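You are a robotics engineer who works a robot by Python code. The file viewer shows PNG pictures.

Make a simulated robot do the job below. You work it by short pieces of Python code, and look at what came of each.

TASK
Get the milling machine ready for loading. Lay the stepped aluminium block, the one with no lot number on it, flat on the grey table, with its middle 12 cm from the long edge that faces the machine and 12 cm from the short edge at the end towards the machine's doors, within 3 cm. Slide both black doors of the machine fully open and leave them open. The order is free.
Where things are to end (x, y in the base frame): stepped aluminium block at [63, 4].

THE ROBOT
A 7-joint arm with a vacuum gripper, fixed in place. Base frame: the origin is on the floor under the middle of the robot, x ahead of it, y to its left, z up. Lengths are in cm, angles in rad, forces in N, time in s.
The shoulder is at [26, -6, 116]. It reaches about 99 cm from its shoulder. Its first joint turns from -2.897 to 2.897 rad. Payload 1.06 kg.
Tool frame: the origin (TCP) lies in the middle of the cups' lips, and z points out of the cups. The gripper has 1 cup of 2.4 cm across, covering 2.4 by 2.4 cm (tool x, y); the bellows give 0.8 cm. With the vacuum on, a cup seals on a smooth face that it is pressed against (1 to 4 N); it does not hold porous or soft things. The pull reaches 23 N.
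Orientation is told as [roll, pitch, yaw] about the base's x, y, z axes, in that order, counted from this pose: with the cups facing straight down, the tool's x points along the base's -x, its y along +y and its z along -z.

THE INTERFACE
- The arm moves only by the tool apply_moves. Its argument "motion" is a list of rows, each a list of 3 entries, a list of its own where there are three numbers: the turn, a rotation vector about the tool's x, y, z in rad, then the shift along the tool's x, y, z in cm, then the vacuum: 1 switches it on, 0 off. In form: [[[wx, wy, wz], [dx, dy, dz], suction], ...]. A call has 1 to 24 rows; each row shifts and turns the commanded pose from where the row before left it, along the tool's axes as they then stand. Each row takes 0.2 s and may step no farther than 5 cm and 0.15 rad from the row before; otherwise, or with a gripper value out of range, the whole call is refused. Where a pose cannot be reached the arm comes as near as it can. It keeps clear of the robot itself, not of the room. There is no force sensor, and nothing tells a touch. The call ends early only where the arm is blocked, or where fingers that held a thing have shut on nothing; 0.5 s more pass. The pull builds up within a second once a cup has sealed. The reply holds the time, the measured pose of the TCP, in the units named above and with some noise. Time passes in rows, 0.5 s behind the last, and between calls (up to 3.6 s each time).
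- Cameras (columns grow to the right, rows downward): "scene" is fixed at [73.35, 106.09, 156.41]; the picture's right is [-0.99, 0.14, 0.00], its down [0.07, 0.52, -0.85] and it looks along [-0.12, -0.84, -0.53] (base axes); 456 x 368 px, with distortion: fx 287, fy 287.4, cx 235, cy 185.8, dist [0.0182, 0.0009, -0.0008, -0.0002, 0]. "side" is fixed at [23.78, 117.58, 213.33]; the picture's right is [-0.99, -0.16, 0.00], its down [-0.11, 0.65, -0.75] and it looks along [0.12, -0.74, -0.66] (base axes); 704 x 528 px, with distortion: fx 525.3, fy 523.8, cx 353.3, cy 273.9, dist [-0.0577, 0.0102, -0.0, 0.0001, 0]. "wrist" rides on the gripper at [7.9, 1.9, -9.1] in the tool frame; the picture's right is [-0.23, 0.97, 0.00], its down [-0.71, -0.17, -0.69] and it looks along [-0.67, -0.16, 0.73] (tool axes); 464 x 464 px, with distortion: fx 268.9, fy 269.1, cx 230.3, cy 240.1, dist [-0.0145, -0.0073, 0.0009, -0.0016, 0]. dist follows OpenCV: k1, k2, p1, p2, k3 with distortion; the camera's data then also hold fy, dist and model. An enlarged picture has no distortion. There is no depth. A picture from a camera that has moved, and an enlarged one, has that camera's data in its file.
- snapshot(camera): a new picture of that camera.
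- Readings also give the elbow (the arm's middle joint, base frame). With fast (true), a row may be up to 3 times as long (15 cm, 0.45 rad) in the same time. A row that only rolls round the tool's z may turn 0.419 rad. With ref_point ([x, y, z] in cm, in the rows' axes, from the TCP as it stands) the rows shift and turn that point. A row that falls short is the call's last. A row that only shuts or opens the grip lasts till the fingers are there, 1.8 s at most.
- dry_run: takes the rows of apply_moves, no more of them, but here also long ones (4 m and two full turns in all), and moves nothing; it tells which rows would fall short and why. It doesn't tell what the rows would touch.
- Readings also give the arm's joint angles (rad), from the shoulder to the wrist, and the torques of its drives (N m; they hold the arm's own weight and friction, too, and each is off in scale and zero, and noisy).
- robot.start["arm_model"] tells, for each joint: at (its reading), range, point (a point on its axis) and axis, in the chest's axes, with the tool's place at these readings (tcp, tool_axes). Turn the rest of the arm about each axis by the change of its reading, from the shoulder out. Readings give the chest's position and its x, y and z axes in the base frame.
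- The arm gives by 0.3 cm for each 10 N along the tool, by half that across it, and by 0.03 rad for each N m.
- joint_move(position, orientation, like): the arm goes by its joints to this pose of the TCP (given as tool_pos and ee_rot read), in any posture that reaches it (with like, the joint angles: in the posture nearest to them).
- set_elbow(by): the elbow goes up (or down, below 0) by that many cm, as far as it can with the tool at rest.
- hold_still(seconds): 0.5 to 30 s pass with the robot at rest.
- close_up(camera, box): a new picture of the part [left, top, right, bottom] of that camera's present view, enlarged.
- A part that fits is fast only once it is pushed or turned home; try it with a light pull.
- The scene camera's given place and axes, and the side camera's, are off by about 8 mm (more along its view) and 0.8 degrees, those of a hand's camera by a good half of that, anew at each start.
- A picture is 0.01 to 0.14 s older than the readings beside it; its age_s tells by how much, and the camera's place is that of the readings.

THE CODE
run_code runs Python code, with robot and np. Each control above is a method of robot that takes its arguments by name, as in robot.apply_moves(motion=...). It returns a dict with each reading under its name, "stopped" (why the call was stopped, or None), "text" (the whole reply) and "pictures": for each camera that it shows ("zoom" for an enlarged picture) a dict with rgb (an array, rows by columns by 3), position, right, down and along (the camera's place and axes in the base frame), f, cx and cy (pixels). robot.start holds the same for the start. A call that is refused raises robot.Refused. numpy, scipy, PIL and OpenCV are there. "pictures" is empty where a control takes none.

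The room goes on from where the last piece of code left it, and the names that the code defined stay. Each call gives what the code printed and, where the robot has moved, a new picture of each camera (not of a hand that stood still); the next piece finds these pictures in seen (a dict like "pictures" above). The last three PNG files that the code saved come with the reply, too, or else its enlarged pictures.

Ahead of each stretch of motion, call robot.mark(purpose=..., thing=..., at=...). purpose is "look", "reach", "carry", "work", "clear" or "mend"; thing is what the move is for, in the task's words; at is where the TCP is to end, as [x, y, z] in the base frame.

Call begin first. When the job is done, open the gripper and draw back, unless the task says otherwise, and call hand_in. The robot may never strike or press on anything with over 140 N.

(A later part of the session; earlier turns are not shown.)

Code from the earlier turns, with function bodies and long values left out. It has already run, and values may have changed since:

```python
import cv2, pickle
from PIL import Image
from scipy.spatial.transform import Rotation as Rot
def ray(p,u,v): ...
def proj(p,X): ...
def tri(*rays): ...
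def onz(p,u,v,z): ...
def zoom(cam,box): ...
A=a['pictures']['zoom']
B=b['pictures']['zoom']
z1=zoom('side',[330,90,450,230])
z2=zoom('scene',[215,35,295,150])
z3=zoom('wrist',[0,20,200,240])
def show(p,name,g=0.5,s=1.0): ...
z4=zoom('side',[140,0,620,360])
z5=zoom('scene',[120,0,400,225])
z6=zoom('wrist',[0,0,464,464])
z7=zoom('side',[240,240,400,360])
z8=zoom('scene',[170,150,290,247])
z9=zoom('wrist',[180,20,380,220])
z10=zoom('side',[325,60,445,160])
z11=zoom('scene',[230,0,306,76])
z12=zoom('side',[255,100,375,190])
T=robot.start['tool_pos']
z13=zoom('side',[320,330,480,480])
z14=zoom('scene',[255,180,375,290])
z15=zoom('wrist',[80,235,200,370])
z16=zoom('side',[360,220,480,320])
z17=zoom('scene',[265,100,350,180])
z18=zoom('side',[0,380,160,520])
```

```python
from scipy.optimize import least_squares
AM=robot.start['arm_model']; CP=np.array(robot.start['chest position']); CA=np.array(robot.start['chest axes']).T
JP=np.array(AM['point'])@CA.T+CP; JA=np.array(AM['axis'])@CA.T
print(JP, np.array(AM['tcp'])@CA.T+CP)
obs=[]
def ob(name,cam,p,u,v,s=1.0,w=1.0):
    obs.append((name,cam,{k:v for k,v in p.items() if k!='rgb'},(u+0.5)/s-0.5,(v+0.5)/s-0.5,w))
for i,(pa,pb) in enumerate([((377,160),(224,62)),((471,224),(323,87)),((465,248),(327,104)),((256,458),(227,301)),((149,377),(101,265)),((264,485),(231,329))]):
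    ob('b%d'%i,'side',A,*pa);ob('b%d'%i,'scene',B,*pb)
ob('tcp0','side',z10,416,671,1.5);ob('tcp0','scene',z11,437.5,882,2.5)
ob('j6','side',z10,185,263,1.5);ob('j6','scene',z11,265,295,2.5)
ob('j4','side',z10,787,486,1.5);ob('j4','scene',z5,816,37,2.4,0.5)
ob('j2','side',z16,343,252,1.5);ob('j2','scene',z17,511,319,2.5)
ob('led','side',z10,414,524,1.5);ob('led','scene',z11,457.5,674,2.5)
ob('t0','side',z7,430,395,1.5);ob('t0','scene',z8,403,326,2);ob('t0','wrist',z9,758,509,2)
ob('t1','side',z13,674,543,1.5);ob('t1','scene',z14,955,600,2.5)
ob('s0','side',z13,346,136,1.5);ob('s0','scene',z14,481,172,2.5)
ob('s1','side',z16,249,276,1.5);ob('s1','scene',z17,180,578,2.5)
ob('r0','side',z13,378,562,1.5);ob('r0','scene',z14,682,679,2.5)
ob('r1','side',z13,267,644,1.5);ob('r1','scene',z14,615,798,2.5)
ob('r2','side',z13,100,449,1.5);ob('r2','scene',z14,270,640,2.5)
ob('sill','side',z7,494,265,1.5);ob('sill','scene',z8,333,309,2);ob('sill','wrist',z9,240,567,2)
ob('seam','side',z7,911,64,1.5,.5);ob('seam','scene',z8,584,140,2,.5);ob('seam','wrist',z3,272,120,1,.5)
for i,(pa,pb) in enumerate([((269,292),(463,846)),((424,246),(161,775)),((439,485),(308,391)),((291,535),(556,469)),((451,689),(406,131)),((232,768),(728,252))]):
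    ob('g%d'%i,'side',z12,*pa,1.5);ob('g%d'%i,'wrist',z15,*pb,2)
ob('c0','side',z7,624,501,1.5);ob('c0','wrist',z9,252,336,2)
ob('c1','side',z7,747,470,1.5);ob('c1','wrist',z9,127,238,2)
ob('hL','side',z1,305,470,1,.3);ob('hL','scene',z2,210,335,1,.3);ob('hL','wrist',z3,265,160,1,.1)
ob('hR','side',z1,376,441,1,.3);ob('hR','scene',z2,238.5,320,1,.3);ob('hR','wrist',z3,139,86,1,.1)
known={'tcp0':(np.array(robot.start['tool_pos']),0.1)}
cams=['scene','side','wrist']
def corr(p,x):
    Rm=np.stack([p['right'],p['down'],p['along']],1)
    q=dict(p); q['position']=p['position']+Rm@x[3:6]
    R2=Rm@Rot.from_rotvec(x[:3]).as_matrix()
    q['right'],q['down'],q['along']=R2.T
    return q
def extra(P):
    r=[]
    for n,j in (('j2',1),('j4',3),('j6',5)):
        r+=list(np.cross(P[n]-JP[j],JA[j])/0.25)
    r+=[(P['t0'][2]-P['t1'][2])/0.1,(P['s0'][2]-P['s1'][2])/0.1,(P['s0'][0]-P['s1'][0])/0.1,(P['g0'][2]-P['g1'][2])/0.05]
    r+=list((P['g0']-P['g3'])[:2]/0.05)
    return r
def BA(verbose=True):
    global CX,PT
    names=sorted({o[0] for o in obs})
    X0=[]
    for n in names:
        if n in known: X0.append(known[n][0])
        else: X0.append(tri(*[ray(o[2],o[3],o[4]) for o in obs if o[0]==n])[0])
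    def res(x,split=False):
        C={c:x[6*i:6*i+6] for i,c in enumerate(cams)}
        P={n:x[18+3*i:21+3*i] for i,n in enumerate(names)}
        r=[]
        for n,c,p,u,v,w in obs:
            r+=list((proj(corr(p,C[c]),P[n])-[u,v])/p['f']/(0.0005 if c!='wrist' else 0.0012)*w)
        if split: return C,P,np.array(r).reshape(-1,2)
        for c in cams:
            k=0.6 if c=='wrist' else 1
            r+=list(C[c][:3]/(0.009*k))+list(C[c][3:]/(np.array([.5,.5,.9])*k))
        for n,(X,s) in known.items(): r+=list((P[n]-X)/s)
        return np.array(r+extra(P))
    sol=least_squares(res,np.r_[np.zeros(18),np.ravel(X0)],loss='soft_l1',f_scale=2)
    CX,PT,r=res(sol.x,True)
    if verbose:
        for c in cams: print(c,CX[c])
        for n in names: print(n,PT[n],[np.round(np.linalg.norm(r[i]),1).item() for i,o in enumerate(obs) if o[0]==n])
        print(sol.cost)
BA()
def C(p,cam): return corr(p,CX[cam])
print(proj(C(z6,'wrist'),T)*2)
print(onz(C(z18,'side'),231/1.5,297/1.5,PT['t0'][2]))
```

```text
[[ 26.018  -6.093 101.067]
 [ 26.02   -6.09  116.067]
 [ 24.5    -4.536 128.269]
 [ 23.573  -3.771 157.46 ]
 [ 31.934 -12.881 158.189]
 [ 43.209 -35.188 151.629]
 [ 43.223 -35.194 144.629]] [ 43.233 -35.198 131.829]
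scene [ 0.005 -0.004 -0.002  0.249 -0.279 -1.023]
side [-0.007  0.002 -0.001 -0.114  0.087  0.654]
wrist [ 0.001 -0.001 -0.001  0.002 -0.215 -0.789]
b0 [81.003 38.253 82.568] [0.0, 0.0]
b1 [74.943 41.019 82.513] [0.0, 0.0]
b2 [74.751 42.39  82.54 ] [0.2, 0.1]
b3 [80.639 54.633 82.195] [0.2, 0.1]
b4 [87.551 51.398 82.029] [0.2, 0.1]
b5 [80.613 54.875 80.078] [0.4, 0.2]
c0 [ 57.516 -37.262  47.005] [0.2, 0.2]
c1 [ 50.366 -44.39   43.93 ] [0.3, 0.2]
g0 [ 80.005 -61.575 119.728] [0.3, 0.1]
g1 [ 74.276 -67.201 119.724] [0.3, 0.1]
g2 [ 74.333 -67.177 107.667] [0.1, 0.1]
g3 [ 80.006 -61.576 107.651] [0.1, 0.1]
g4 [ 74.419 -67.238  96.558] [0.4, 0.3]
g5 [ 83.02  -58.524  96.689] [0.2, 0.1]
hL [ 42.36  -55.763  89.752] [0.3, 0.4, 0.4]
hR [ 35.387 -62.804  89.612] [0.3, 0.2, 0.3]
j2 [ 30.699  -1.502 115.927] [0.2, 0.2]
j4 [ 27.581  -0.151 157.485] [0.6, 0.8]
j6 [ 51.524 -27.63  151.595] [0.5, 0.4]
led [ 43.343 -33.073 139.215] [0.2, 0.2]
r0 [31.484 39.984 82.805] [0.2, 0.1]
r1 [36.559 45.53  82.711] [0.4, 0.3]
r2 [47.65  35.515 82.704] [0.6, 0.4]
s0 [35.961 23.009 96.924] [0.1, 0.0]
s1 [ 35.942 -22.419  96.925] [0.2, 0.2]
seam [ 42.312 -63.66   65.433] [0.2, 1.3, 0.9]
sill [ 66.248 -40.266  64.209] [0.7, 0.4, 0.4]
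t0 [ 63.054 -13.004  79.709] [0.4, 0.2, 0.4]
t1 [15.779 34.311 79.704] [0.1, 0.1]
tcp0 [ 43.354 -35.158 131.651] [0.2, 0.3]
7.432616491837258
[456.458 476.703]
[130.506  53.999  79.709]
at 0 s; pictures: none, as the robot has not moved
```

```python
U=np.array([1,1,0])/2**.5; N=np.array([-1,1,0])/2**.5; Z=np.array([0,0,1.])
def un(X): X=np.array(X); return np.array([X@U,X@N,X[2]])
def xyz(u,n,z): return u*U+n*N+z*Z
def onn(p,u,v,n):
    o,d=ray(p,u,v); return o+d*(n-o@N)/(d@N)
for k in ['hL','hR','seam','sill','t0','t1','g0','g1','c0','c1','s0','s1']: print(k,un(PT[k]))
print('pillar L inner',un(tri(ray(C(z9,'wrist'),570/2,748/2),ray(C(z7,'side'),131/1.5,455/1.5))[0]))
print('pillar L front',un(tri(ray(C(z9,'wrist'),695/2,704/2),ray(C(z7,'side'),108/1.5,560/1.5))[0]))
print('pillar R', un(onn(C(z17,'scene'),371/2.5,492/2.5,-74)),un(onn(C(z4,'side'),797/1.6,400/1.6,-74)),un(onn(C(z4,'side'),866/1.6,5/1.6,-74)))
print('window L',un(onn(C(z4,'side'),285/1.6,130/1.6,-75.2)),un(onn(C(z4,'side'),490/1.6,100/1.6,-75.2)))
print('window R',un(onn(C(z4,'side'),663/1.6,60/1.6,-75.2)),un(onn(C(z4,'side'),810/1.6,20/1.6,-75.2)))
print('handle top',un(onn(C(z10,'side'),683/1.5,138/1.5,-69.4)))
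print('handle w',un(onn(C(z1,'side'),290,465,-69.4)),un(onn(C(z1,'side'),321,465,-69.4)))
print('mast head',tri(ray(C(z4,'side'),722/1.6,470/1.6),ray(C(z5,'scene'),1010/2.4,165/2.4)))
print('mast foot',tri(ray(C(z13,'side'),826/1.5,176/1.5),ray(C(z14,'scene'),1020/2.5,105/2.5)))
z19=zoom('side',[160,400,230,465]);z20=zoom('scene',[155,265,212,325]);z21=zoom('side',[460,0,680,230])
show(z19,'a.png',0.6,1.5);show(z20,'b.png',0.6,2.5);show(z21,'c.png',0.6,1.5)
```

```text
hL [ -9.478 -69.383  89.752]
hR [-19.387 -69.431  89.612]
seam [-15.095 -74.933  65.433]
sill [ 18.372 -75.317  64.209]
t0 [ 35.391 -53.781  79.709]
t1 [35.419 13.104 79.704]
g0 [  13.032 -100.112  119.728]
g1 [   5.003 -100.039  119.724]
c0 [ 14.321 -67.018  47.005]
c1 [  4.226 -67.003  43.93 ]
s0 [41.698 -9.158 96.924]
s1 [  9.562 -41.267  96.925]
pillar L inner [ 45.448 -73.93   64.293]
pillar L front [ 50.589 -66.855  64.33 ]
pillar R [-76.577 -74.     63.479] [-75.975 -74.     86.604] [-74.372 -74.    160.732]
window L [ 31.854 -75.2   161.104] [  0.327 -75.2   159.019]
window R [-31.436 -75.2   159.017] [-62.709 -75.2   159.936]
handle top [-19.168 -69.4   144.033]
handle w [ -7.246 -69.4    91.246] [-11.571 -69.4    89.475]
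mast head (array([ 18.597,  18.671, 149.057]), [np.float64(0.1320882283705365), np.float64(0.13208822837051112)])
mast foot (array([10.062, 21.652, 97.209]), [np.float64(0.05885761543449742), np.float64(0.05885761543448217)])
at 0 s; pictures: a.png, b.png, c.png
```

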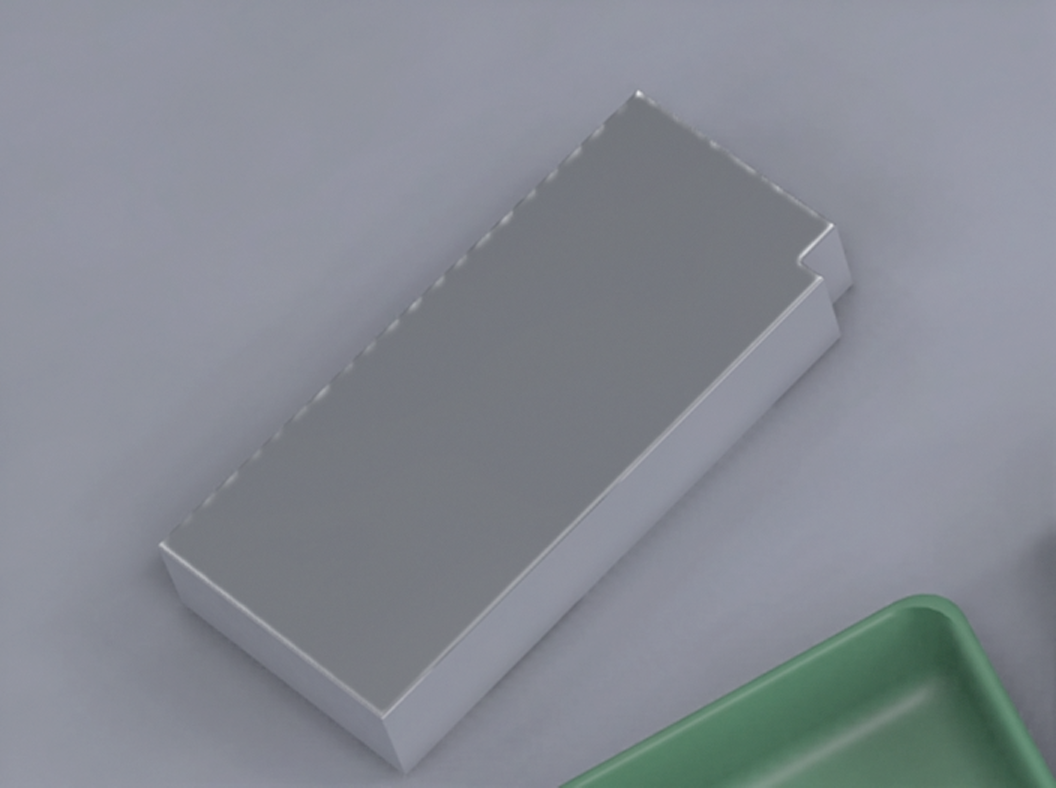

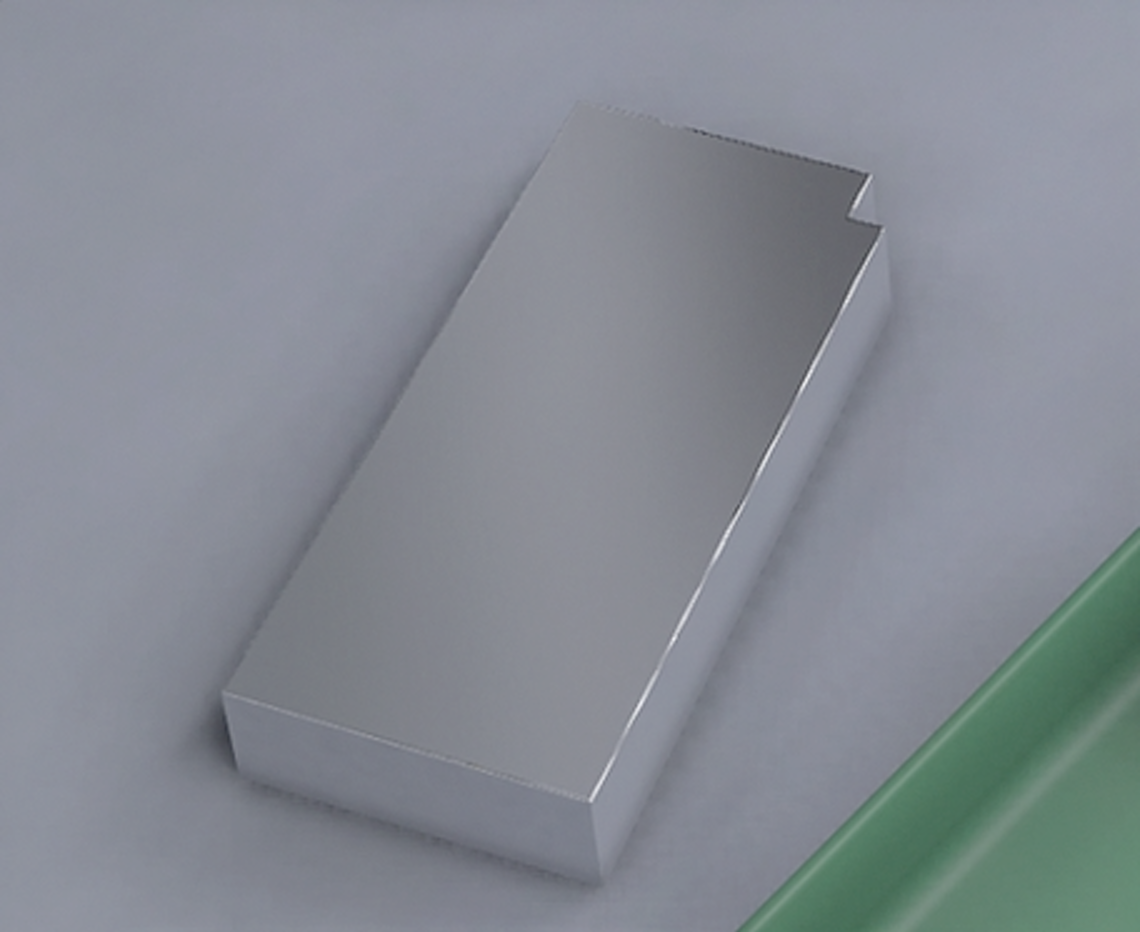

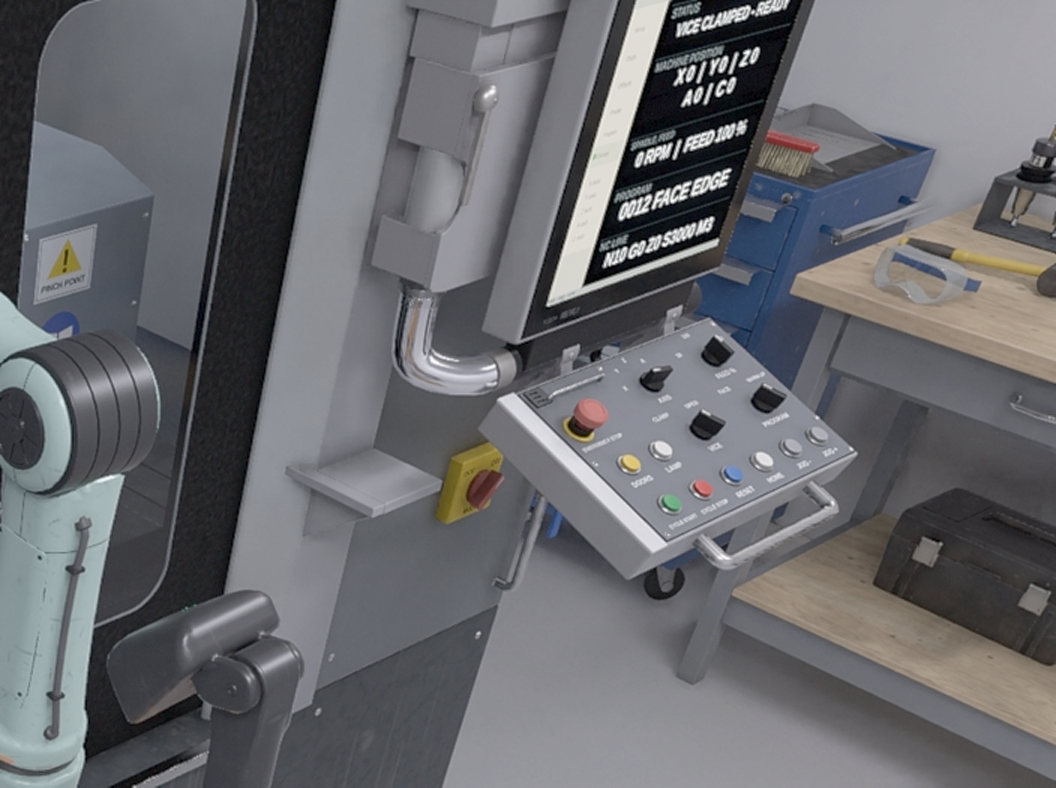

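```python
obs[:]=[o for o in obs if not o[0].startswith('b')]
for i,(pa,pb) in enumerate([((639,92),(580,101)),((833,225),(870,174)),((821,278),(882,227)),((384,716),(591,801)),((161,544),(222,692)),((404,773),(602,882)),((801,262),(848,217))]):
    ob('b%d'%i,'side',z19,*pa,1.5);ob('b%d'%i,'scene',z20,*pb,2.5)
BA()
z22=zoom('side',[570,0,670,100]);z23=zoom('scene',[325,0,395,70]);z24=zoom('side',[560,85,680,180])
show(z22,'a.png',0.8,1.2);show(z23,'b.png',0.8,2);show(z24,'c.png',0.8,1.2)
```

```text
scene [ 0.006 -0.004 -0.002  0.306 -0.218 -0.974]
side [-0.007  0.002  0.    -0.131  0.104  0.67 ]
wrist [ 0.001 -0.001 -0.001  0.021 -0.204 -0.826]
b0 [81.037 38.156 82.562] [0.1, 0.1]
b1 [74.955 41.013 82.614] [0.2, 0.1]
b2 [74.76  42.412 82.566] [0.1, 0.0]
b3 [80.591 54.795 82.463] [0.3, 0.2]
b4 [87.498 51.519 82.348] [0.1, 0.1]
b5 [80.584 54.928 80.197] [0.2, 0.1]
b6 [75.447 41.994 82.48 ] [0.5, 0.3]
c0 [ 57.545 -37.204  47.099] [0.2, 0.2]
c1 [ 50.4   -44.328  44.017] [0.3, 0.2]
g0 [ 79.966 -61.509 119.799] [0.3, 0.1]
g1 [ 74.234 -67.123 119.795] [0.3, 0.1]
g2 [ 74.298 -67.097 107.75 ] [0.1, 0.1]
g3 [ 79.969 -61.508 107.734] [0.1, 0.1]
g4 [ 74.392 -67.157  96.651] [0.4, 0.3]
g5 [ 82.992 -58.456  96.781] [0.2, 0.1]
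hL [ 42.379 -55.725  89.796] [0.3, 0.3, 0.4]
hR [ 35.409 -62.762  89.656] [0.3, 0.2, 0.2]
j2 [ 30.715  -1.479 115.934] [0.2, 0.3]
j4 [ 27.575  -0.154 157.468] [0.6, 0.9]
j6 [ 51.513 -27.656 151.592] [0.5, 0.5]
led [ 43.339 -33.091 139.213] [0.3, 0.2]
r0 [31.541 40.047 82.902] [0.3, 0.2]
r1 [36.612 45.594 82.82 ] [0.3, 0.2]
r2 [47.681 35.589 82.811] [0.4, 0.2]
s0 [35.991 23.055 96.966] [0.3, 0.1]
s1 [ 35.968 -22.373  96.964] [0.2, 0.2]
seam [ 42.34  -63.591  65.514] [0.2, 1.2, 0.9]
sill [ 66.264 -40.211  64.292] [0.7, 0.4, 0.4]
t0 [ 63.067 -12.958  79.775] [0.3, 0.3, 0.4]
t1 [15.848 34.357 79.775] [0.1, 0.1]
tcp0 [ 43.354 -35.161 131.655] [0.2, 0.4]
7.483861693175102
at 0 s; pictures: a.png, b.png, c.png
```

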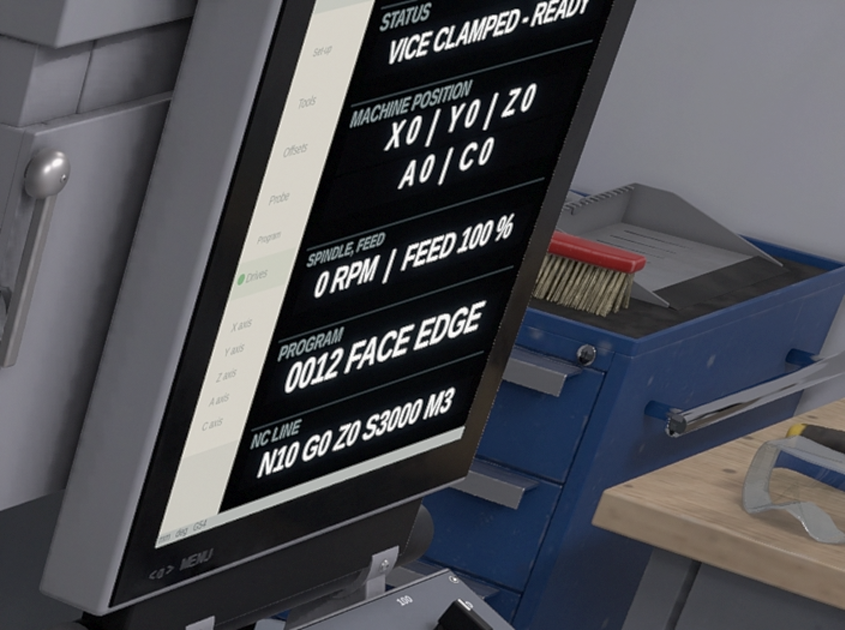

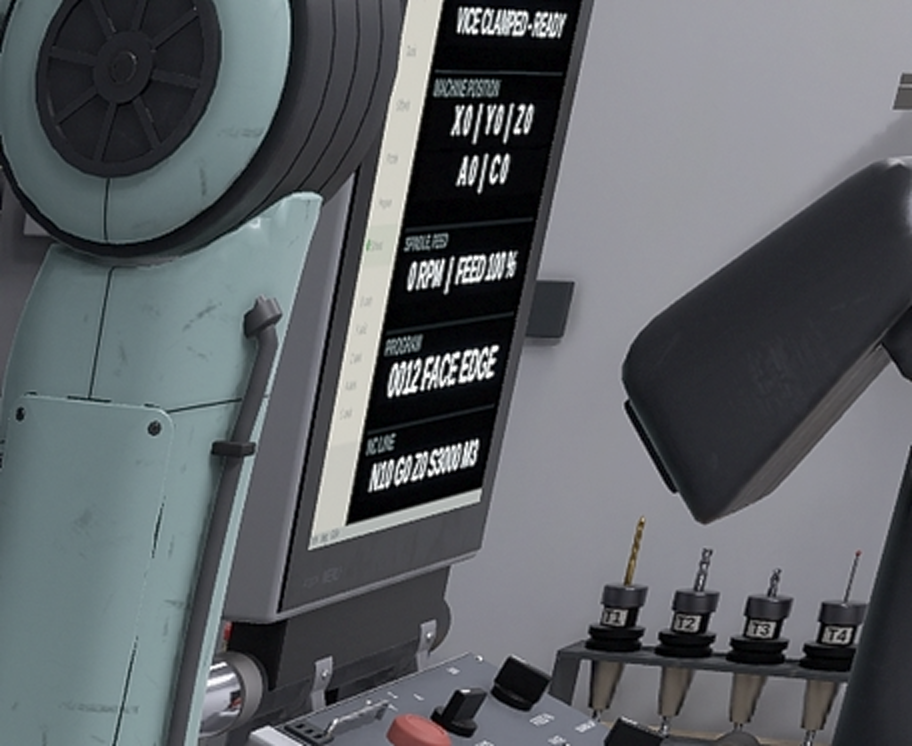

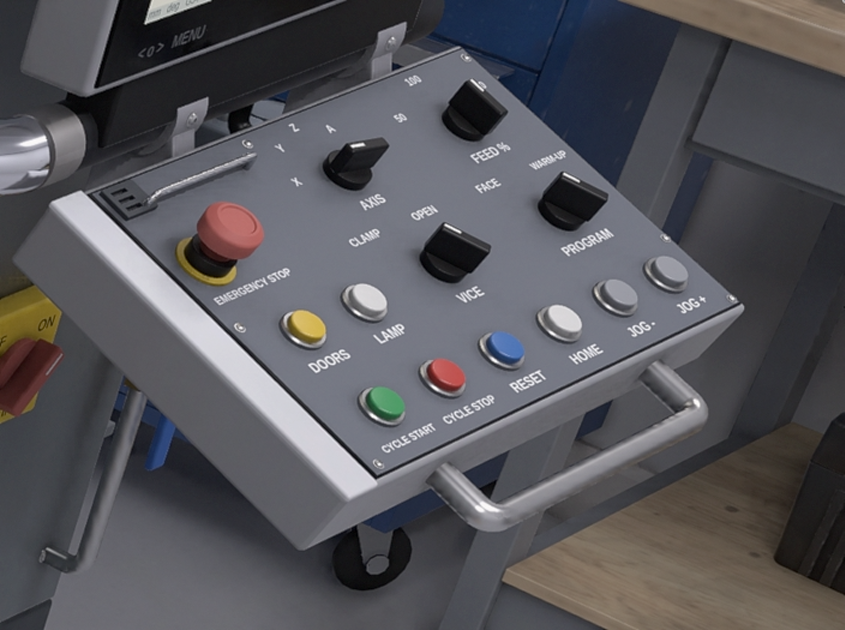

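```python
R0=np.diag([-1.,1,-1])
def Rof(r): return Rot.from_euler('xyz',r).as_matrix()@R0
def eul(R): return Rot.from_matrix(R@R0.T).as_euler('xyz')
Q0=np.array(AM['at']); TCP0=np.array(AM['tcp'])@CA.T+CP; TA0=CA@np.array(AM['tool_axes']).T
def fk(q):
    R=np.eye(3);t=np.zeros(3);ps=[];ax=[]
    for i in range(7):
        p=R@JP[i]+t;a=R@JA[i];a/=np.linalg.norm(a);ps.append(p);ax.append(a)
        Ri=Rot.from_rotvec(a*(q[i]-Q0[i])).as_matrix()
        R=Ri@R;t=Ri@(t-p)+p
    return R@TCP0+t,R@TA0,np.array(ps),np.array(ax)
def jac(q):
    p,R,ps,ax=fk(q); return np.vstack([np.cross(ax,p-ps).T/100,ax.T])
def ik(q,p,R):
    q=np.array(q,float)
    for _ in range(50):
        pp,RR,_,_=fk(q); e=np.r_[(p-pp)/100,Rot.from_matrix(R@RR.T).as_rotvec()]
        if np.abs(e).max()<1e-5:break
        J=jac(q); q+=J.T@np.linalg.solve(J@J.T+1e-5*np.eye(6),e)
    return q
def Rdoor(a,roll=0):
    a=np.radians(a); z=-np.sin(a)*U-np.cos(a)*N; x=-Z; y=np.cross(z,x)
    return np.stack([x,y,z],1)@Rot.from_rotvec([0,0,np.radians(roll)]).as_matrix()
def rows(start,poses,vac=0):
    p,R=start;out=[]
    for i,(p2,R2) in enumerate(poses):
        v=vac[i] if hasattr(vac,'__len__') else vac
        out.append([Rot.from_matrix(R.T@R2).as_rotvec().round(5).tolist(),(R.T@(p2-p)).round(4).tolist(),v]);p,R=p2,R2
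    return out
def slerp(Ra,Rb,s): return Ra@Rot.from_rotvec(Rot.from_matrix(Ra.T@Rb).as_rotvec()*s).as_matrix()
def trap(t,a=0.2,b=0.2):
    t=np.clip(t,0,1); v=1/(1-a/2-b/2)
    if t<a: return v*t*t/(2*a)
    if t>1-b: return 1-v*(1-t)**2/(2*b)
    return v*(t-a/2)
def bez(P,s):
    P=[np.array(p,float) for p in P]
    while len(P)>1: P=[(1-s)*P[i]+s*P[i+1] for i in range(len(P)-1)]
    return P[0]
def curve(P,Ra,Rb,n,r0=0,r1=1,a=.2,b=.2):
    ss=np.linspace(0,1,300);pts=np.array([bez(P,s) for s in ss]);L=np.r_[0,np.cumsum(np.linalg.norm(np.diff(pts,axis=0),axis=1))]
    return [(bez(P,np.interp(trap(i/n,a,b)*L[-1],L,ss)),slerp(Ra,Rb,trap((i/n-r0)/(r1-r0),.15,.15))) for i in range(1,n+1)]
def mx(rw): return max(np.linalg.norm(r[0]) for r in rw),max(np.linalg.norm(r[1]) for r in rw)
def spheres(q):
    p,R,ps,ax=fk(q);s=[]
    for z in (-0.5,-2,-3.5,-5): s.append(('stem',p+R@[0,0,z],1.2))
    for z in (-7,-8.5,-10): s.append(('body',p+R@[0,0,z],2.2)); s.append(('box',p+R@[-3.1,0,z],1.9))
    for z in (-12.5,-15,-17.5): s.append(('flange',p+R@[0,0,z],4.1))
    s.append(('cam',p+R@[9.3,2.2,-11],2.6))
    for k in (-2,2,5,8): s.append(('wrist',ps[5]+ax[5]*k,4.8))
    for k in np.linspace(0,1,6): s.append(('fore',ps[4]*(1-k)+k*(ps[5]+ax[5]*7.5),5.3))
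    for k in (-2,2): s.append(('elbow',ps[3]+k*ax[3],7.5))
    for k in np.linspace(.3,1,5): s.append(('upper',ps[1]*(1-k)+k*ps[3],6))
    return s
def clear(q,hs):
    out={}
    for nm,c,r in spheres(q):
        u,n,z=un(c)
        d={'door':n+75.2-r,'pillarL':np.hypot(max(0,48-u),max(0,n+66.9))-r,'pillarR':np.hypot(max(0,u+77),max(0,n+66.9))-r,'mast':min(np.linalg.norm(c-[x,20,zz]) for x,zz in((16,151),(10,155),(10,145),(10,135),(10,125)))-5-r}
        for i,h in enumerate(hs): d['h%d'%i]=np.linalg.norm([u-h,n+69.4,max(0,z-144)])-1.65-r
        for k,v in d.items():
            if k not in out or v<out[k][0]: out[k]=(round(float(v),1),nm)
    return {k:v for k,v in out.items() if v[0]<8}
def sim(q,poses,hs,every=1):
    for i,(p,R) in enumerate(poses):
        q=ik(q,p,R)
        if i%every==0 or i==len(poses)-1: print(i,un(p).round(1),q.round(2),clear(q,hs))
    return q
cmd=(np.array(robot.start['tool_pos']),Rof(robot.start['ee_rot']))
HN=-69.4;HR=1.65;ZP=121
RR=Rdoor(55);dR=RR[:,2]
cR=xyz(-19.35,HN,ZP)-dR*HR
pre=cR-dR*4
P1=curve([cmd[0],pre-dR*10+Z*1,pre],cmd[1],RR,20,0,.9)
rw=rows(cmd,P1);print(mx(rw));q=sim(robot.start['joint angles'],P1,[-9.45,-19.35])
print(robot.dry_run(motion=rw)['text'])
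endR=xyz(-19.35-53,HN,ZP)-Rdoor(60)[:,2]*(HR-1)
P2=curve([cR,endR],RR,Rdoor(60),10);q=sim(q,P2,[-9.45],2)
print(robot.dry_run(motion=rows(cmd,P1+[(cR,RR),P2[-1]]))['text'])
RL=Rdoor(-50);dL=RL[:,2];cL=xyz(-9.45,HN,ZP)-dL*HR
P3=curve([endR,endR-dR*15,cL-dL*20,cL-dL*4],Rdoor(60),RL,20);q=sim(q,P3,[-9.45,-72],2)
P4=curve([cL,cL+U*53],RL,RL,10);q=sim(q,P4,[-72],2)
print(robot.dry_run(motion=rows(cmd,P1[1::2]+[(cR,RR),P2[-1]]+P3[3::4]+[(cL,RL),P4[-1]]))['text'])
```

```text
(np.float64(0.1436854655140874), np.float64(1.610038760402991))
0 [  5.6 -55.6 131.5] [ 0.8  -0.18 -0.03  2.03 -0.01  1.28 -0.81] {}
1 [  5.2 -55.7 131.2] [ 0.81 -0.2  -0.03  2.06 -0.01  1.2  -0.77] {}
2 [  4.4 -56.1 130.6] [ 0.83 -0.24 -0.02  2.12 -0.03  1.08 -0.7 ] {}
3 [  3.3 -56.5 129.8] [ 0.86 -0.27 -0.02  2.18 -0.05  0.93 -0.62] {}
4 [  2.1 -57.  128.9] [ 0.9  -0.29 -0.    2.25 -0.08  0.77 -0.53] {}
5 [  0.9 -57.6 128. ] [ 0.95 -0.3   0.02  2.32 -0.12  0.6  -0.43] {'mast': (7.5, 'elbow')}
6 [ -0.4 -58.1 127.2] [ 1.04 -0.3   0.08  2.4  -0.19  0.43 -0.29] {'mast': (7.3, 'elbow')}
7 [ -1.6 -58.7 126.4] [ 1.21 -0.3   0.21  2.48 -0.31  0.23 -0.11] {'mast': (7.7, 'elbow')}
8 [ -2.9 -59.3 125.6] [ 1.6  -0.3   0.52  2.55 -0.44  0.    0.11] {}
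9 [ -4.2 -60.  124.9] [ 2.11 -0.35  0.95  2.59 -0.39 -0.22  0.21] {}
10 [ -5.5 -60.6 124.2] [ 2.41 -0.4   1.24  2.59 -0.18 -0.37  0.15] {'h0': (7.2, 'stem')}
11 [ -6.8 -61.3 123.5] [ 2.63 -0.44  1.46  2.58  0.02 -0.5   0.13] {'h0': (6.1, 'stem')}
12 [ -8.1 -62.  122.9] [ 2.82 -0.5   1.65  2.56  0.19 -0.62  0.13] {'h0': (5.1, 'stem')}
13 [ -9.4 -62.8 122.4] [ 2.96 -0.56  1.8   2.53  0.34 -0.72  0.17] {'h0': (4.1, 'stem')}
14 [-10.8 -63.6 121.9] [ 3.07 -0.65  1.9   2.48  0.48 -0.79  0.23] {'h0': (3.4, 'stem')}
15 [-12.1 -64.4 121.5] [ 3.15 -0.73  1.97  2.42  0.61 -0.83  0.28] {'h0': (2.9, 'stem'), 'h1': (6.5, 'stem')}
16 [-13.2 -65.1 121.2] [ 3.2  -0.78  2.    2.37  0.68 -0.84  0.3 ] {'h0': (2.8, 'stem'), 'h1': (5.1, 'stem')}
17 [-14.1 -65.7 121.1] [ 3.24 -0.8   2.02  2.34  0.7  -0.84  0.31] {'h0': (2.8, 'stem'), 'h1': (4.1, 'stem')}
18 [-14.6 -66.  121. ] [ 3.26 -0.8   2.02  2.33  0.69 -0.84  0.32] {'h0': (2.8, 'stem'), 'h1': (3.5, 'stem')}
19 [-14.7 -66.2 121. ] [ 3.26 -0.8   2.03  2.32  0.69 -0.84  0.32] {'h0': (2.8, 'stem'), 'h1': (3.3, 'stem')}
every row is in reach
0 [-19.7 -68.5 121. ] [ 3.43 -0.83  2.07  2.21  0.6  -0.83  0.35] {'door': (5.8, 'stem'), 'h0': (1.1, 'cam')}
2 [-31.4 -68.6 121. ] [ 3.76 -0.87  2.16  2.04  0.39 -0.85  0.45] {'door': (5.7, 'stem'), 'h0': (-0.5, 'fore')}
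4 [-44.9 -68.8 121. ] [ 4.09 -0.97  2.24  1.75  0.23 -0.78  0.55] {'door': (5.5, 'stem'), 'h0': (0.8, 'fore')}
6 [-58.3 -68.9 121. ] [ 4.4  -1.11  2.3   1.32  0.12 -0.62  0.63] {'door': (5.3, 'stem'), 'h0': (4.3, 'elbow')}
8 [-70.1 -69.1 121. ] [ 4.71 -1.34  2.35  0.66  0.07 -0.32  0.7 ] {'door': (5.2, 'stem'), 'pillarR': (6.1, 'stem')}
9 [-71.8 -69.1 121. ] [ 4.79 -1.41  2.35  0.45  0.08 -0.21  0.7 ] {'door': (5.2, 'stem'), 'pillarR': (4.4, 'stem')}
every row is in reach
0 [-71.4 -68.8 121. ] [ 4.77 -1.37  2.39  0.55  0.   -0.29  0.73] {'door': (5.5, 'stem'), 'pillarR': (4.8, 'stem'), 'h1': (-1.5, 'stem')}
2 [-68.1 -66.9 121. ] [ 4.73 -1.21  2.49  0.95 -0.27 -0.63  0.83] {'door': (7.4, 'stem'), 'h1': (2.3, 'stem')}
4 [-61.5 -64.2 121. ] [ 4.7  -1.06  2.49  1.32 -0.47 -1.03  0.87] {}
6 [-54.2 -62.2 121. ] [ 4.67 -0.96  2.46  1.58 -0.64 -1.35  0.85] {}
8 [-46.7 -60.8 121. ] [ 4.64 -0.89  2.43  1.76 -0.82 -1.61  0.8 ] {}
10 [-39.2 -60.1 121. ] [ 4.6  -0.84  2.39  1.91 -1.01 -1.82  0.71] {}
12 [-31.6 -60.1 121. ] [ 4.53 -0.79  2.35  2.02 -1.21 -1.98  0.6 ] {}
14 [-24.1 -61.2 121. ] [ 4.45 -0.75  2.32  2.1  -1.41 -2.07  0.49] {}
16 [-17.4 -63.5 121. ] [ 4.36 -0.72  2.33  2.12 -1.56 -2.11  0.42] {'h0': (7.5, 'stem')}
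18 [-14.1 -65.5 121. ] [ 4.31 -0.73  2.36  2.08 -1.63 -2.14  0.4 ] {'h0': (3.8, 'stem')}
19 [-13.8 -65.8 121. ] [ 4.31 -0.73  2.36  2.07 -1.64 -2.14  0.4 ] {'h0': (3.3, 'stem')}
0 [ -9.1 -68.3 121. ] [ 4.2  -0.69  2.38  2.14 -1.57 -2.06  0.41] {'door': (6.0, 'stem')}
2 [  2.5 -68.3 121. ] [ 3.97 -0.54  2.41  2.39 -1.46 -1.9   0.35] {'door': (6.0, 'stem')}
4 [ 15.8 -68.3 121. ] [ 3.68 -0.4   2.52  2.58 -1.17 -1.7   0.3 ] {'door': (6.0, 'stem')}
6 [ 29.  -68.3 121. ] [ 3.38 -0.34  2.7   2.61 -0.74 -1.5   0.25] {'door': (6.0, 'stem')}
8 [ 40.6 -68.3 121. ] [ 3.15 -0.36  2.85  2.51 -0.38 -1.34  0.2 ] {'door': (6.0, 'stem'), 'pillarL': (6.6, 'stem')}
9 [ 42.3 -68.3 121. ] [ 3.12 -0.36  2.87  2.48 -0.34 -1.31  0.19] {'door': (6.0, 'stem'), 'pillarL': (4.9, 'stem')}
every row is in reach
at 0 s; pictures: scene, wrist, side
```

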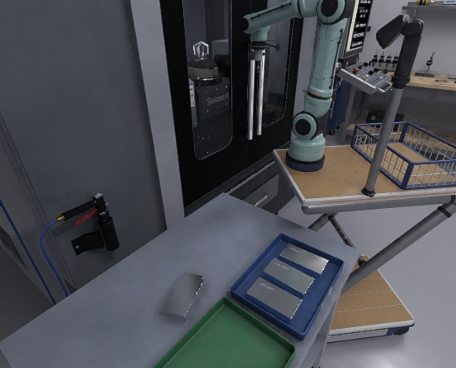

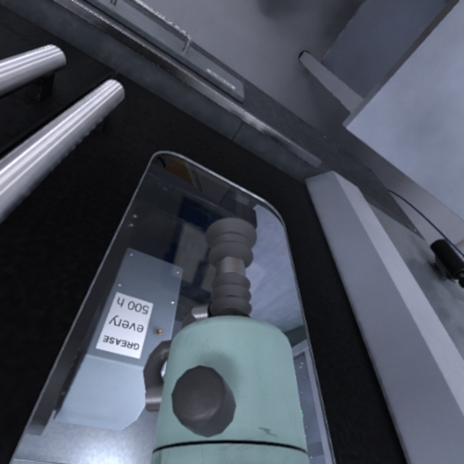

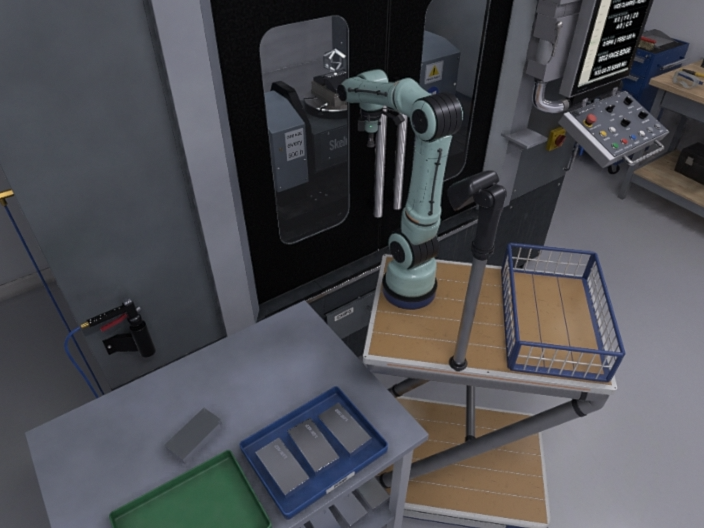

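```python
def ikfix(q,p,R,j=2):
    q=np.array(q,float);idx=[i for i in range(7) if i!=j]
    for _ in range(200):
        pp,RR_,_,_=fk(q); e=np.r_[(p-pp)/100,Rot.from_matrix(R@RR_.T).as_rotvec()]
        if np.abs(e).max()<1e-5:break
        J=jac(q)[:,idx]; d=J.T@np.linalg.solve(J@J.T+1e-5*np.eye(6),e); q[idx]+=d*min(1,0.2/np.abs(d).max())
    return q
q0=np.array(robot.start['joint angles'])
ZP=124
RR=Rdoor(40);dR=RR[:,2]
pre=xyz(-18.2,HN,ZP)-dR*6.5
for q3 in (-0.3,0,0.3):
    qg=ikfix([1,0,q3,2.3,0.6,-1,0],pre,RR);print('q3',q3,qg)
    for s in np.linspace(0,1,7):
        q=q0+(qg-q0)*s;print('  ',un(fk(q)[0]).round(1),clear(q,[-9.45,-19.35]))
    PP=[(xyz(-18.9,-70.2,ZP),RR)]+[(xyz(u,-70.2,ZP),Rdoor(np.interp(-u,[34,64],[40,58]))) for u in np.arange(-20,-73,-2)]
    q=sim(qg,PP,[-9.45],3)
```

```text
q3 -0.3 [ 0.828  0.217 -0.3    2.463  0.405 -1.11  -0.121]
   [  5.7 -55.5 131.9] {}
   [  4.5 -61.6 127.2] {}
   [  2.2 -66.4 124. ] {'door': (7.8, 'stem')}
   [ -1.4 -69.4 122.2] {'door': (4.9, 'stem'), 'h0': (5.2, 'stem')}
   [ -5.9 -70.1 121.6] {'door': (4.3, 'stem'), 'h0': (0.8, 'stem')}
   [-10.5 -68.4 122.2] {'door': (6.0, 'stem'), 'h0': (-1.2, 'stem'), 'h1': (6.4, 'stem')}
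   [-14.  -64.4 124. ] {'h0': (4.0, 'stem'), 'h1': (4.9, 'stem')}
0 [-18.9 -70.2 124. ] [ 0.89  0.35 -0.32  2.26  0.33 -1.02 -0.07] {'door': (4.2, 'stem'), 'h0': (2.0, 'cam')}
3 [-24.  -70.2 124. ] [ 0.99  0.41 -0.35  2.2   0.2  -1.    0.03] {'door': (4.2, 'stem'), 'h0': (3.4, 'fore')}
6 [-30.  -70.2 124. ] [ 1.11  0.48 -0.36  2.11  0.06 -0.98  0.13] {'door': (4.2, 'stem'), 'h0': (2.9, 'fore')}
9 [-36.  -70.2 124. ] [ 1.2   0.55 -0.37  1.99 -0.03 -0.94  0.21] {'door': (4.2, 'stem'), 'h0': (5.3, 'fore')}
12 [-42.  -70.2 124. ] [ 1.27  0.64 -0.39  1.84 -0.03 -0.87  0.25] {'door': (4.2, 'stem'), 'h0': (7.0, 'fore')}
15 [-48.  -70.2 124. ] [ 1.34  0.73 -0.4   1.66 -0.02 -0.79  0.28] {'door': (4.1, 'stem')}
18 [-54.  -70.2 124. ] [ 1.4   0.83 -0.41  1.46  0.   -0.68  0.3 ] {'door': (4.1, 'stem')}
21 [-60.  -70.2 124. ] [ 1.47  0.96 -0.43  1.22  0.04 -0.55  0.31] {'door': (4.1, 'stem')}
24 [-66.  -70.2 124. ] [ 1.56  1.1  -0.44  0.91  0.06 -0.39  0.33] {'door': (4.1, 'stem')}
27 [-72.  -70.2 124. ] [ 1.76  1.46 -0.64  0.2  -0.34 -0.1   0.97] {'door': (4.1, 'stem'), 'pillarR': (4.2, 'stem')}
q3 0 [ 1.107  0.195  0.     2.46   0.421 -1.121 -0.192]
   [  5.7 -55.5 131.9] {}
   [  4.8 -61.6 127.4] {}
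   [  2.6 -66.5 124.4] {'door': (7.7, 'stem')}
   [ -1.  -69.6 122.8] {'door': (4.8, 'stem'), 'h0': (5.7, 'stem')}
   [ -5.4 -70.4 122.2] {'door': (4.0, 'stem'), 'h0': (1.3, 'stem')}
   [-10.1 -68.6 122.7] {'door': (5.8, 'stem'), 'h0': (-1.5, 'stem'), 'h1': (6.7, 'stem')}
   [-14.  -64.4 124. ] {'h0': (4.0, 'stem'), 'h1': (4.9, 'stem')}
0 [-18.9 -70.2 124. ] [ 1.15  0.32 -0.03  2.26  0.36 -1.03 -0.18] {'door': (4.2, 'stem'), 'h0': (2.0, 'cam')}
3 [-24.  -70.2 124. ] [ 1.23  0.37 -0.06  2.2   0.23 -1.   -0.1 ] {'door': (4.2, 'stem'), 'h0': (3.4, 'fore')}
6 [-30.  -70.2 124. ] [ 1.33  0.43 -0.09  2.1   0.09 -0.96 -0.01] {'door': (4.2, 'stem'), 'h0': (2.8, 'fore')}
9 [-36.  -70.2 124. ] [ 1.41  0.51 -0.11  1.98 -0.   -0.92  0.05] {'door': (4.2, 'stem'), 'h0': (5.1, 'wrist')}
12 [-42.  -70.2 124. ] [ 1.46  0.59 -0.14  1.83 -0.   -0.85  0.08] {'door': (4.2, 'stem')}
15 [-48.  -70.2 124. ] [ 1.5   0.68 -0.16  1.66  0.01 -0.76  0.09] {'door': (4.1, 'stem')}
18 [-54.  -70.2 124. ] [ 1.54  0.78 -0.18  1.46  0.03 -0.66  0.1 ] {'door': (4.1, 'stem')}
21 [-60.  -70.2 124. ] [ 1.58  0.91 -0.21  1.21  0.08 -0.53  0.1 ] {'door': (4.1, 'stem')}
24 [-66.  -70.2 124. ] [ 1.64  1.06 -0.24  0.89  0.11 -0.37  0.1 ] {'door': (3.9, 'fore')}
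27 [-72.  -70.2 124. ] [ 1.76  1.46 -0.64  0.2  -0.34 -0.1   0.97] {'door': (4.1, 'stem'), 'pillarR': (4.2, 'stem')}
q3 0.3 [ 1.388  0.191  0.3    2.458  0.434 -1.132 -0.255]
   [  5.7 -55.5 131.9] {}
   [  5.  -61.7 127.5] {}
   [  2.9 -66.7 124.5] {'door': (7.6, 'stem')}
   [ -0.5 -69.8 122.9] {'door': (4.5, 'stem'), 'h0': (6.1, 'stem')}
   [ -5.  -70.6 122.4] {'door': (3.8, 'stem'), 'h0': (1.8, 'stem')}
   [ -9.8 -68.8 122.9] {'door': (5.6, 'stem'), 'h0': (-1.8, 'stem'), 'h1': (6.9, 'stem')}
   [-14.  -64.4 124. ] {'h0': (4.0, 'stem'), 'h1': (4.9, 'stem')}
0 [-18.9 -70.2 124. ] [ 1.42  0.31  0.27  2.26  0.37 -1.05 -0.28] {'door': (4.2, 'stem'), 'h0': (2.0, 'cam')}
3 [-24.  -70.2 124. ] [ 1.49  0.36  0.23  2.19  0.25 -1.   -0.22] {'door': (4.2, 'stem'), 'h0': (3.4, 'fore')}
6 [-30.  -70.2 124. ] [ 1.57  0.42  0.2   2.1   0.11 -0.95 -0.15] {'door': (4.2, 'stem'), 'h0': (2.9, 'fore')}
9 [-36.  -70.2 124. ] [ 1.64  0.49  0.17  1.98  0.03 -0.89 -0.1 ] {'door': (4.2, 'stem'), 'h0': (5.2, 'fore')}
12 [-42.  -70.2 124. ] [ 1.67  0.57  0.14  1.82  0.03 -0.82 -0.1 ] {'door': (4.2, 'stem')}
15 [-48.  -70.2 124. ] [ 1.69  0.66  0.11  1.65  0.04 -0.74 -0.1 ] {'door': (4.1, 'stem')}
18 [-54.  -70.2 124. ] [ 1.71  0.76  0.08  1.45  0.07 -0.64 -0.11] {'door': (4.1, 'stem')}
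21 [-60.  -70.2 124. ] [ 1.71  0.88  0.03  1.2   0.13 -0.52 -0.14] {'door': (4.1, 'stem')}
24 [-66.  -70.2 124. ] [ 1.73  1.04 -0.02  0.88  0.18 -0.35 -0.15] {'door': (3.9, 'fore')}
27 [-72.  -70.2 124. ] [ 1.76  1.46 -0.64  0.2  -0.34 -0.1   0.97] {'door': (4.1, 'stem'), 'pillarR': (4.2, 'stem')}
at 0 s; pictures: none, as the robot has not moved
```

```python
ZP=121
for (u,n,z,aa) in [(-14,-61,126,40),(-16,-61,126,40),(-16,-60,130,40),(-14,-59,130,40),(-16,-62,126,40),(-17,-62,124,40),(-16,-60,126,45),(-15,-59,132,40),(-15.5,-60.5,128,40)]:
    qg=ikfix([1,0,-0.03,2.3,0.6,-1,0],xyz(u,n,z),Rdoor(aa))
    m=min(min([v[0] for v in clear(q0+(qg-q0)*s,[-9.45,-19.35]).values()]+[9]) for s in np.linspace(0,1,25))
    print(u,n,z,aa,qg.round(2),m,min(un(fk(q0+(qg-q0)*s)[0])[1] for s in np.linspace(0,1,25)).round(1))
```

```text
-14 -61 126 40 [ 1.11  0.08 -0.03  2.53  0.39 -1.07 -0.19] 0.4 -67.9
-16 -61 126 40 [ 1.18  0.1  -0.03  2.51  0.32 -1.07 -0.16] -0.2 -67.8
-16 -60 130 40 [ 1.19 -0.02 -0.03  2.49  0.33 -0.92 -0.21] 1.0 -66.6
-14 -59 130 40 [ 1.14 -0.07 -0.03  2.52  0.4  -0.93 -0.25] 2.2 -66.1
-16 -62 126 40 [ 1.16  0.12 -0.03  2.49  0.34 -1.06 -0.17] -0.8 -68.5
-17 -62 124 40 [ 1.19  0.19 -0.03  2.49  0.29 -1.13 -0.12] -1.3 -68.7
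-16 -60 126 45 [ 1.14  0.09 -0.03  2.5   0.46 -1.07 -0.23] 0.0 -68.0
-15 -59 132 40 [ 1.17 -0.1  -0.03  2.49  0.38 -0.85 -0.26] 2.1 -65.8
-15.5 -60.5 128 40 [ 1.17  0.03 -0.03  2.51  0.34 -1.   -0.19] 0.5 -67.2
at 0 s; pictures: none, as the robot has not moved
```

```python
def Rp(a,pitch): return Rdoor(a)@Rot.from_rotvec([0,np.radians(pitch),0]).as_matrix()
print(Rp(40,20)[:,2])
for (u,n,z,aa,pt) in [(-11,-59,126,40,20),(-11,-59,125,40,25),(-11,-59,124,40,30),(-11,-58,126,40,25),(-12,-60,124,40,25),(-12,-59,125,35,25),(-12,-60,124,40,30)]:
    qg=ikfix([1,0,-0.03,2.3,0.6,-1,0],xyz(u,n,z),Rp(aa,pt))
    m=min(min([v[0] for v in clear(q0+(qg-q0)*s,[-9.45,-19.35]).values()]+[9]) for s in np.linspace(0,1,25))
    print(u,n,z,aa,pt,qg.round(2),m,min(un(fk(q0+(qg-q0)*s)[0])[1] for s in np.linspace(0,1,25)).round(1))
```

```text
[ 0.082 -0.936 -0.342]
-11 -59 126 40 20 [ 1.1  -0.14 -0.03  2.43  0.79 -0.48 -0.61] 4.8 -64.7
-11 -59 125 40 25 [ 1.14 -0.13 -0.03  2.38  0.93 -0.36 -0.76] 4.9 -64.5
-11 -59 124 40 30 [ 1.2  -0.12 -0.03  2.33  1.15 -0.24 -1.02] 4.8 -64.6
-11 -58 126 40 25 [ 1.16 -0.18 -0.03  2.38  0.98 -0.32 -0.84] 5.6 -63.9
-12 -60 124 40 25 [ 1.14 -0.08 -0.03  2.38  0.82 -0.39 -0.65] 3.8 -65.1
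-12 -59 125 35 25 [ 1.17 -0.13 -0.03  2.43  0.58 -0.33 -0.47] 5.2 -63.2
-12 -60 124 40 30 [ 1.21 -0.09 -0.03  2.3   1.12 -0.24 -0.99] 3.7 -65.3
at 0 s; pictures: none, as the robot has not moved
```

```python
p1=xyz(-12,-59.3,125);R1=Rp(38,18)
qg=ikfix([1,0,-0.03,2.3,0.6,-1,0],p1,R1)
m=min(min([v[0] for v in clear(q0+(qg-q0)*s,[-9.45,-19.35]).values()]+[9]) for s in np.linspace(0,1,25));print(qg,m)
log=[]
def rep(r):
    global last
    last=r;log.append(({k:v for k,v in r.items() if k!='pictures'},cmd))
    print(r['text']);print('stopped',r['stopped'],'| cmd un',un(cmd[0]),'err un',un(np.array(r['tool_pos'])-cmd[0]),'rot err',Rot.from_matrix(cmd[1].T@Rof(r['ee_rot'])).as_rotvec())
assert m>3.8
robot.mark(purpose='reach',thing='right black door of the machine (handle)',at=xyz(-17.4,-68.6,ZP).round(1).tolist())
r=robot.joint_move(position=p1.tolist(),orientation=eul(R1).tolist(),like=qg.tolist())
cmd=(p1,R1);rep(r)
```

```text
[ 1.119 -0.093 -0.03   2.479  0.559 -0.56  -0.395] 4.3
time: 3.5
tool_pos: [33.53, -50.53, 125.13]
ee_rot: [-0.01, -1.257, -1.439]
joint angles: [1.073, -0.098, -0.075, 2.475, 0.565, -0.555, -0.41]
joint torques: [0.22, -7.59, 0.34, -7.5, -0.58, -0.51, 0.01]
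elbow: [25.89, -5.84, 157.45]
chest position: [26.11, -0.15, 116.01]
chest axes: [[1.0, 0.0, -0.0008], [0.0, 1.0, 0.0005], [0.0008, -0.0005, 1.0]]
stopped None | cmd un [-12.  -59.3 125. ] err un [-0.021 -0.139  0.13 ] rot err [ 0.001 -0.    -0.003]
at 4 s; pictures: scene, wrist, side
```

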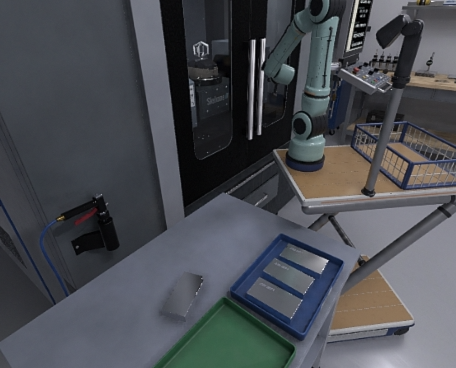

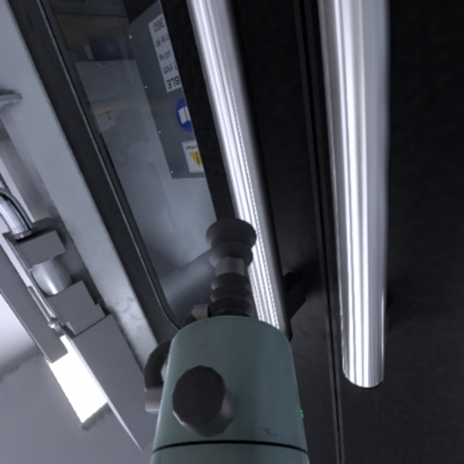

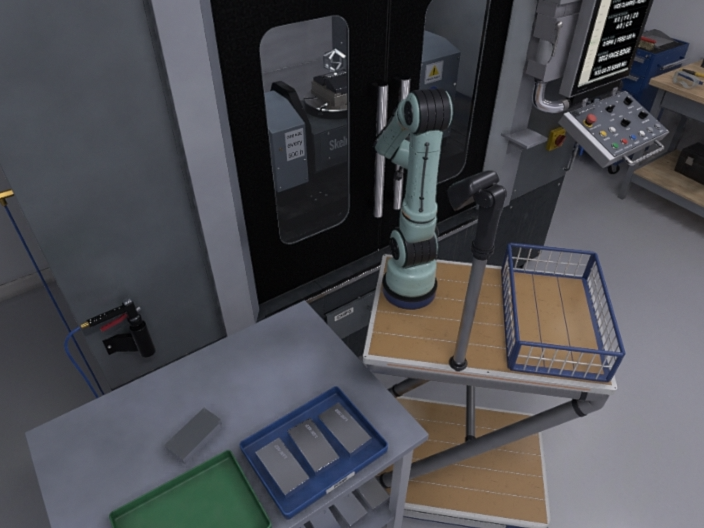

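```python
def overlay(p,cam,name,hs,g=0.5,s=2,extra=[]):
    im=(255*(p['rgb']/255.)**g).astype(np.uint8);im=cv2.resize(im,None,fx=s,fy=s,interpolation=cv2.INTER_CUBIC)
    pc=C(p,cam)
    def dot(X,col):
        if (X-pc['position'])@pc['along']>1:
            uv=(proj(pc,X)+.5)*s-.5
            if np.abs(uv).max()<5000: cv2.circle(im,(int(round(uv[0])),int(round(uv[1]))),2,col,-1)
    for h in hs:
        for z in np.linspace(89.7,144,28):
            c=xyz(h,HN,z);d=c-pc['position'];d[2]=0;d/=np.linalg.norm(d);t=np.cross(d,Z)
            dot(c+t*HR,(255,0,0));dot(c-t*HR,(255,0,0))
    for X in extra: dot(np.array(X),(0,255,0))
    Image.fromarray(im).save(name)
w1=zoom('wrist',[0,0,464,464])
seam=[xyz(-14.5,-75.2,z) for z in np.arange(66,200,3)]
overlay(w1,'wrist','a.png',[-9.45,-19.35],extra=seam);overlay(z6,'wrist','b.png',[-9.45,-19.35],extra=seam)
s1=zoom('side',[340,50,460,230]);overlay(s1,'side','c.png',[-9.45,-19.35],extra=seam,s=1.5)
```

```text
at 4 s; pictures: a.png, b.png, c.png
```

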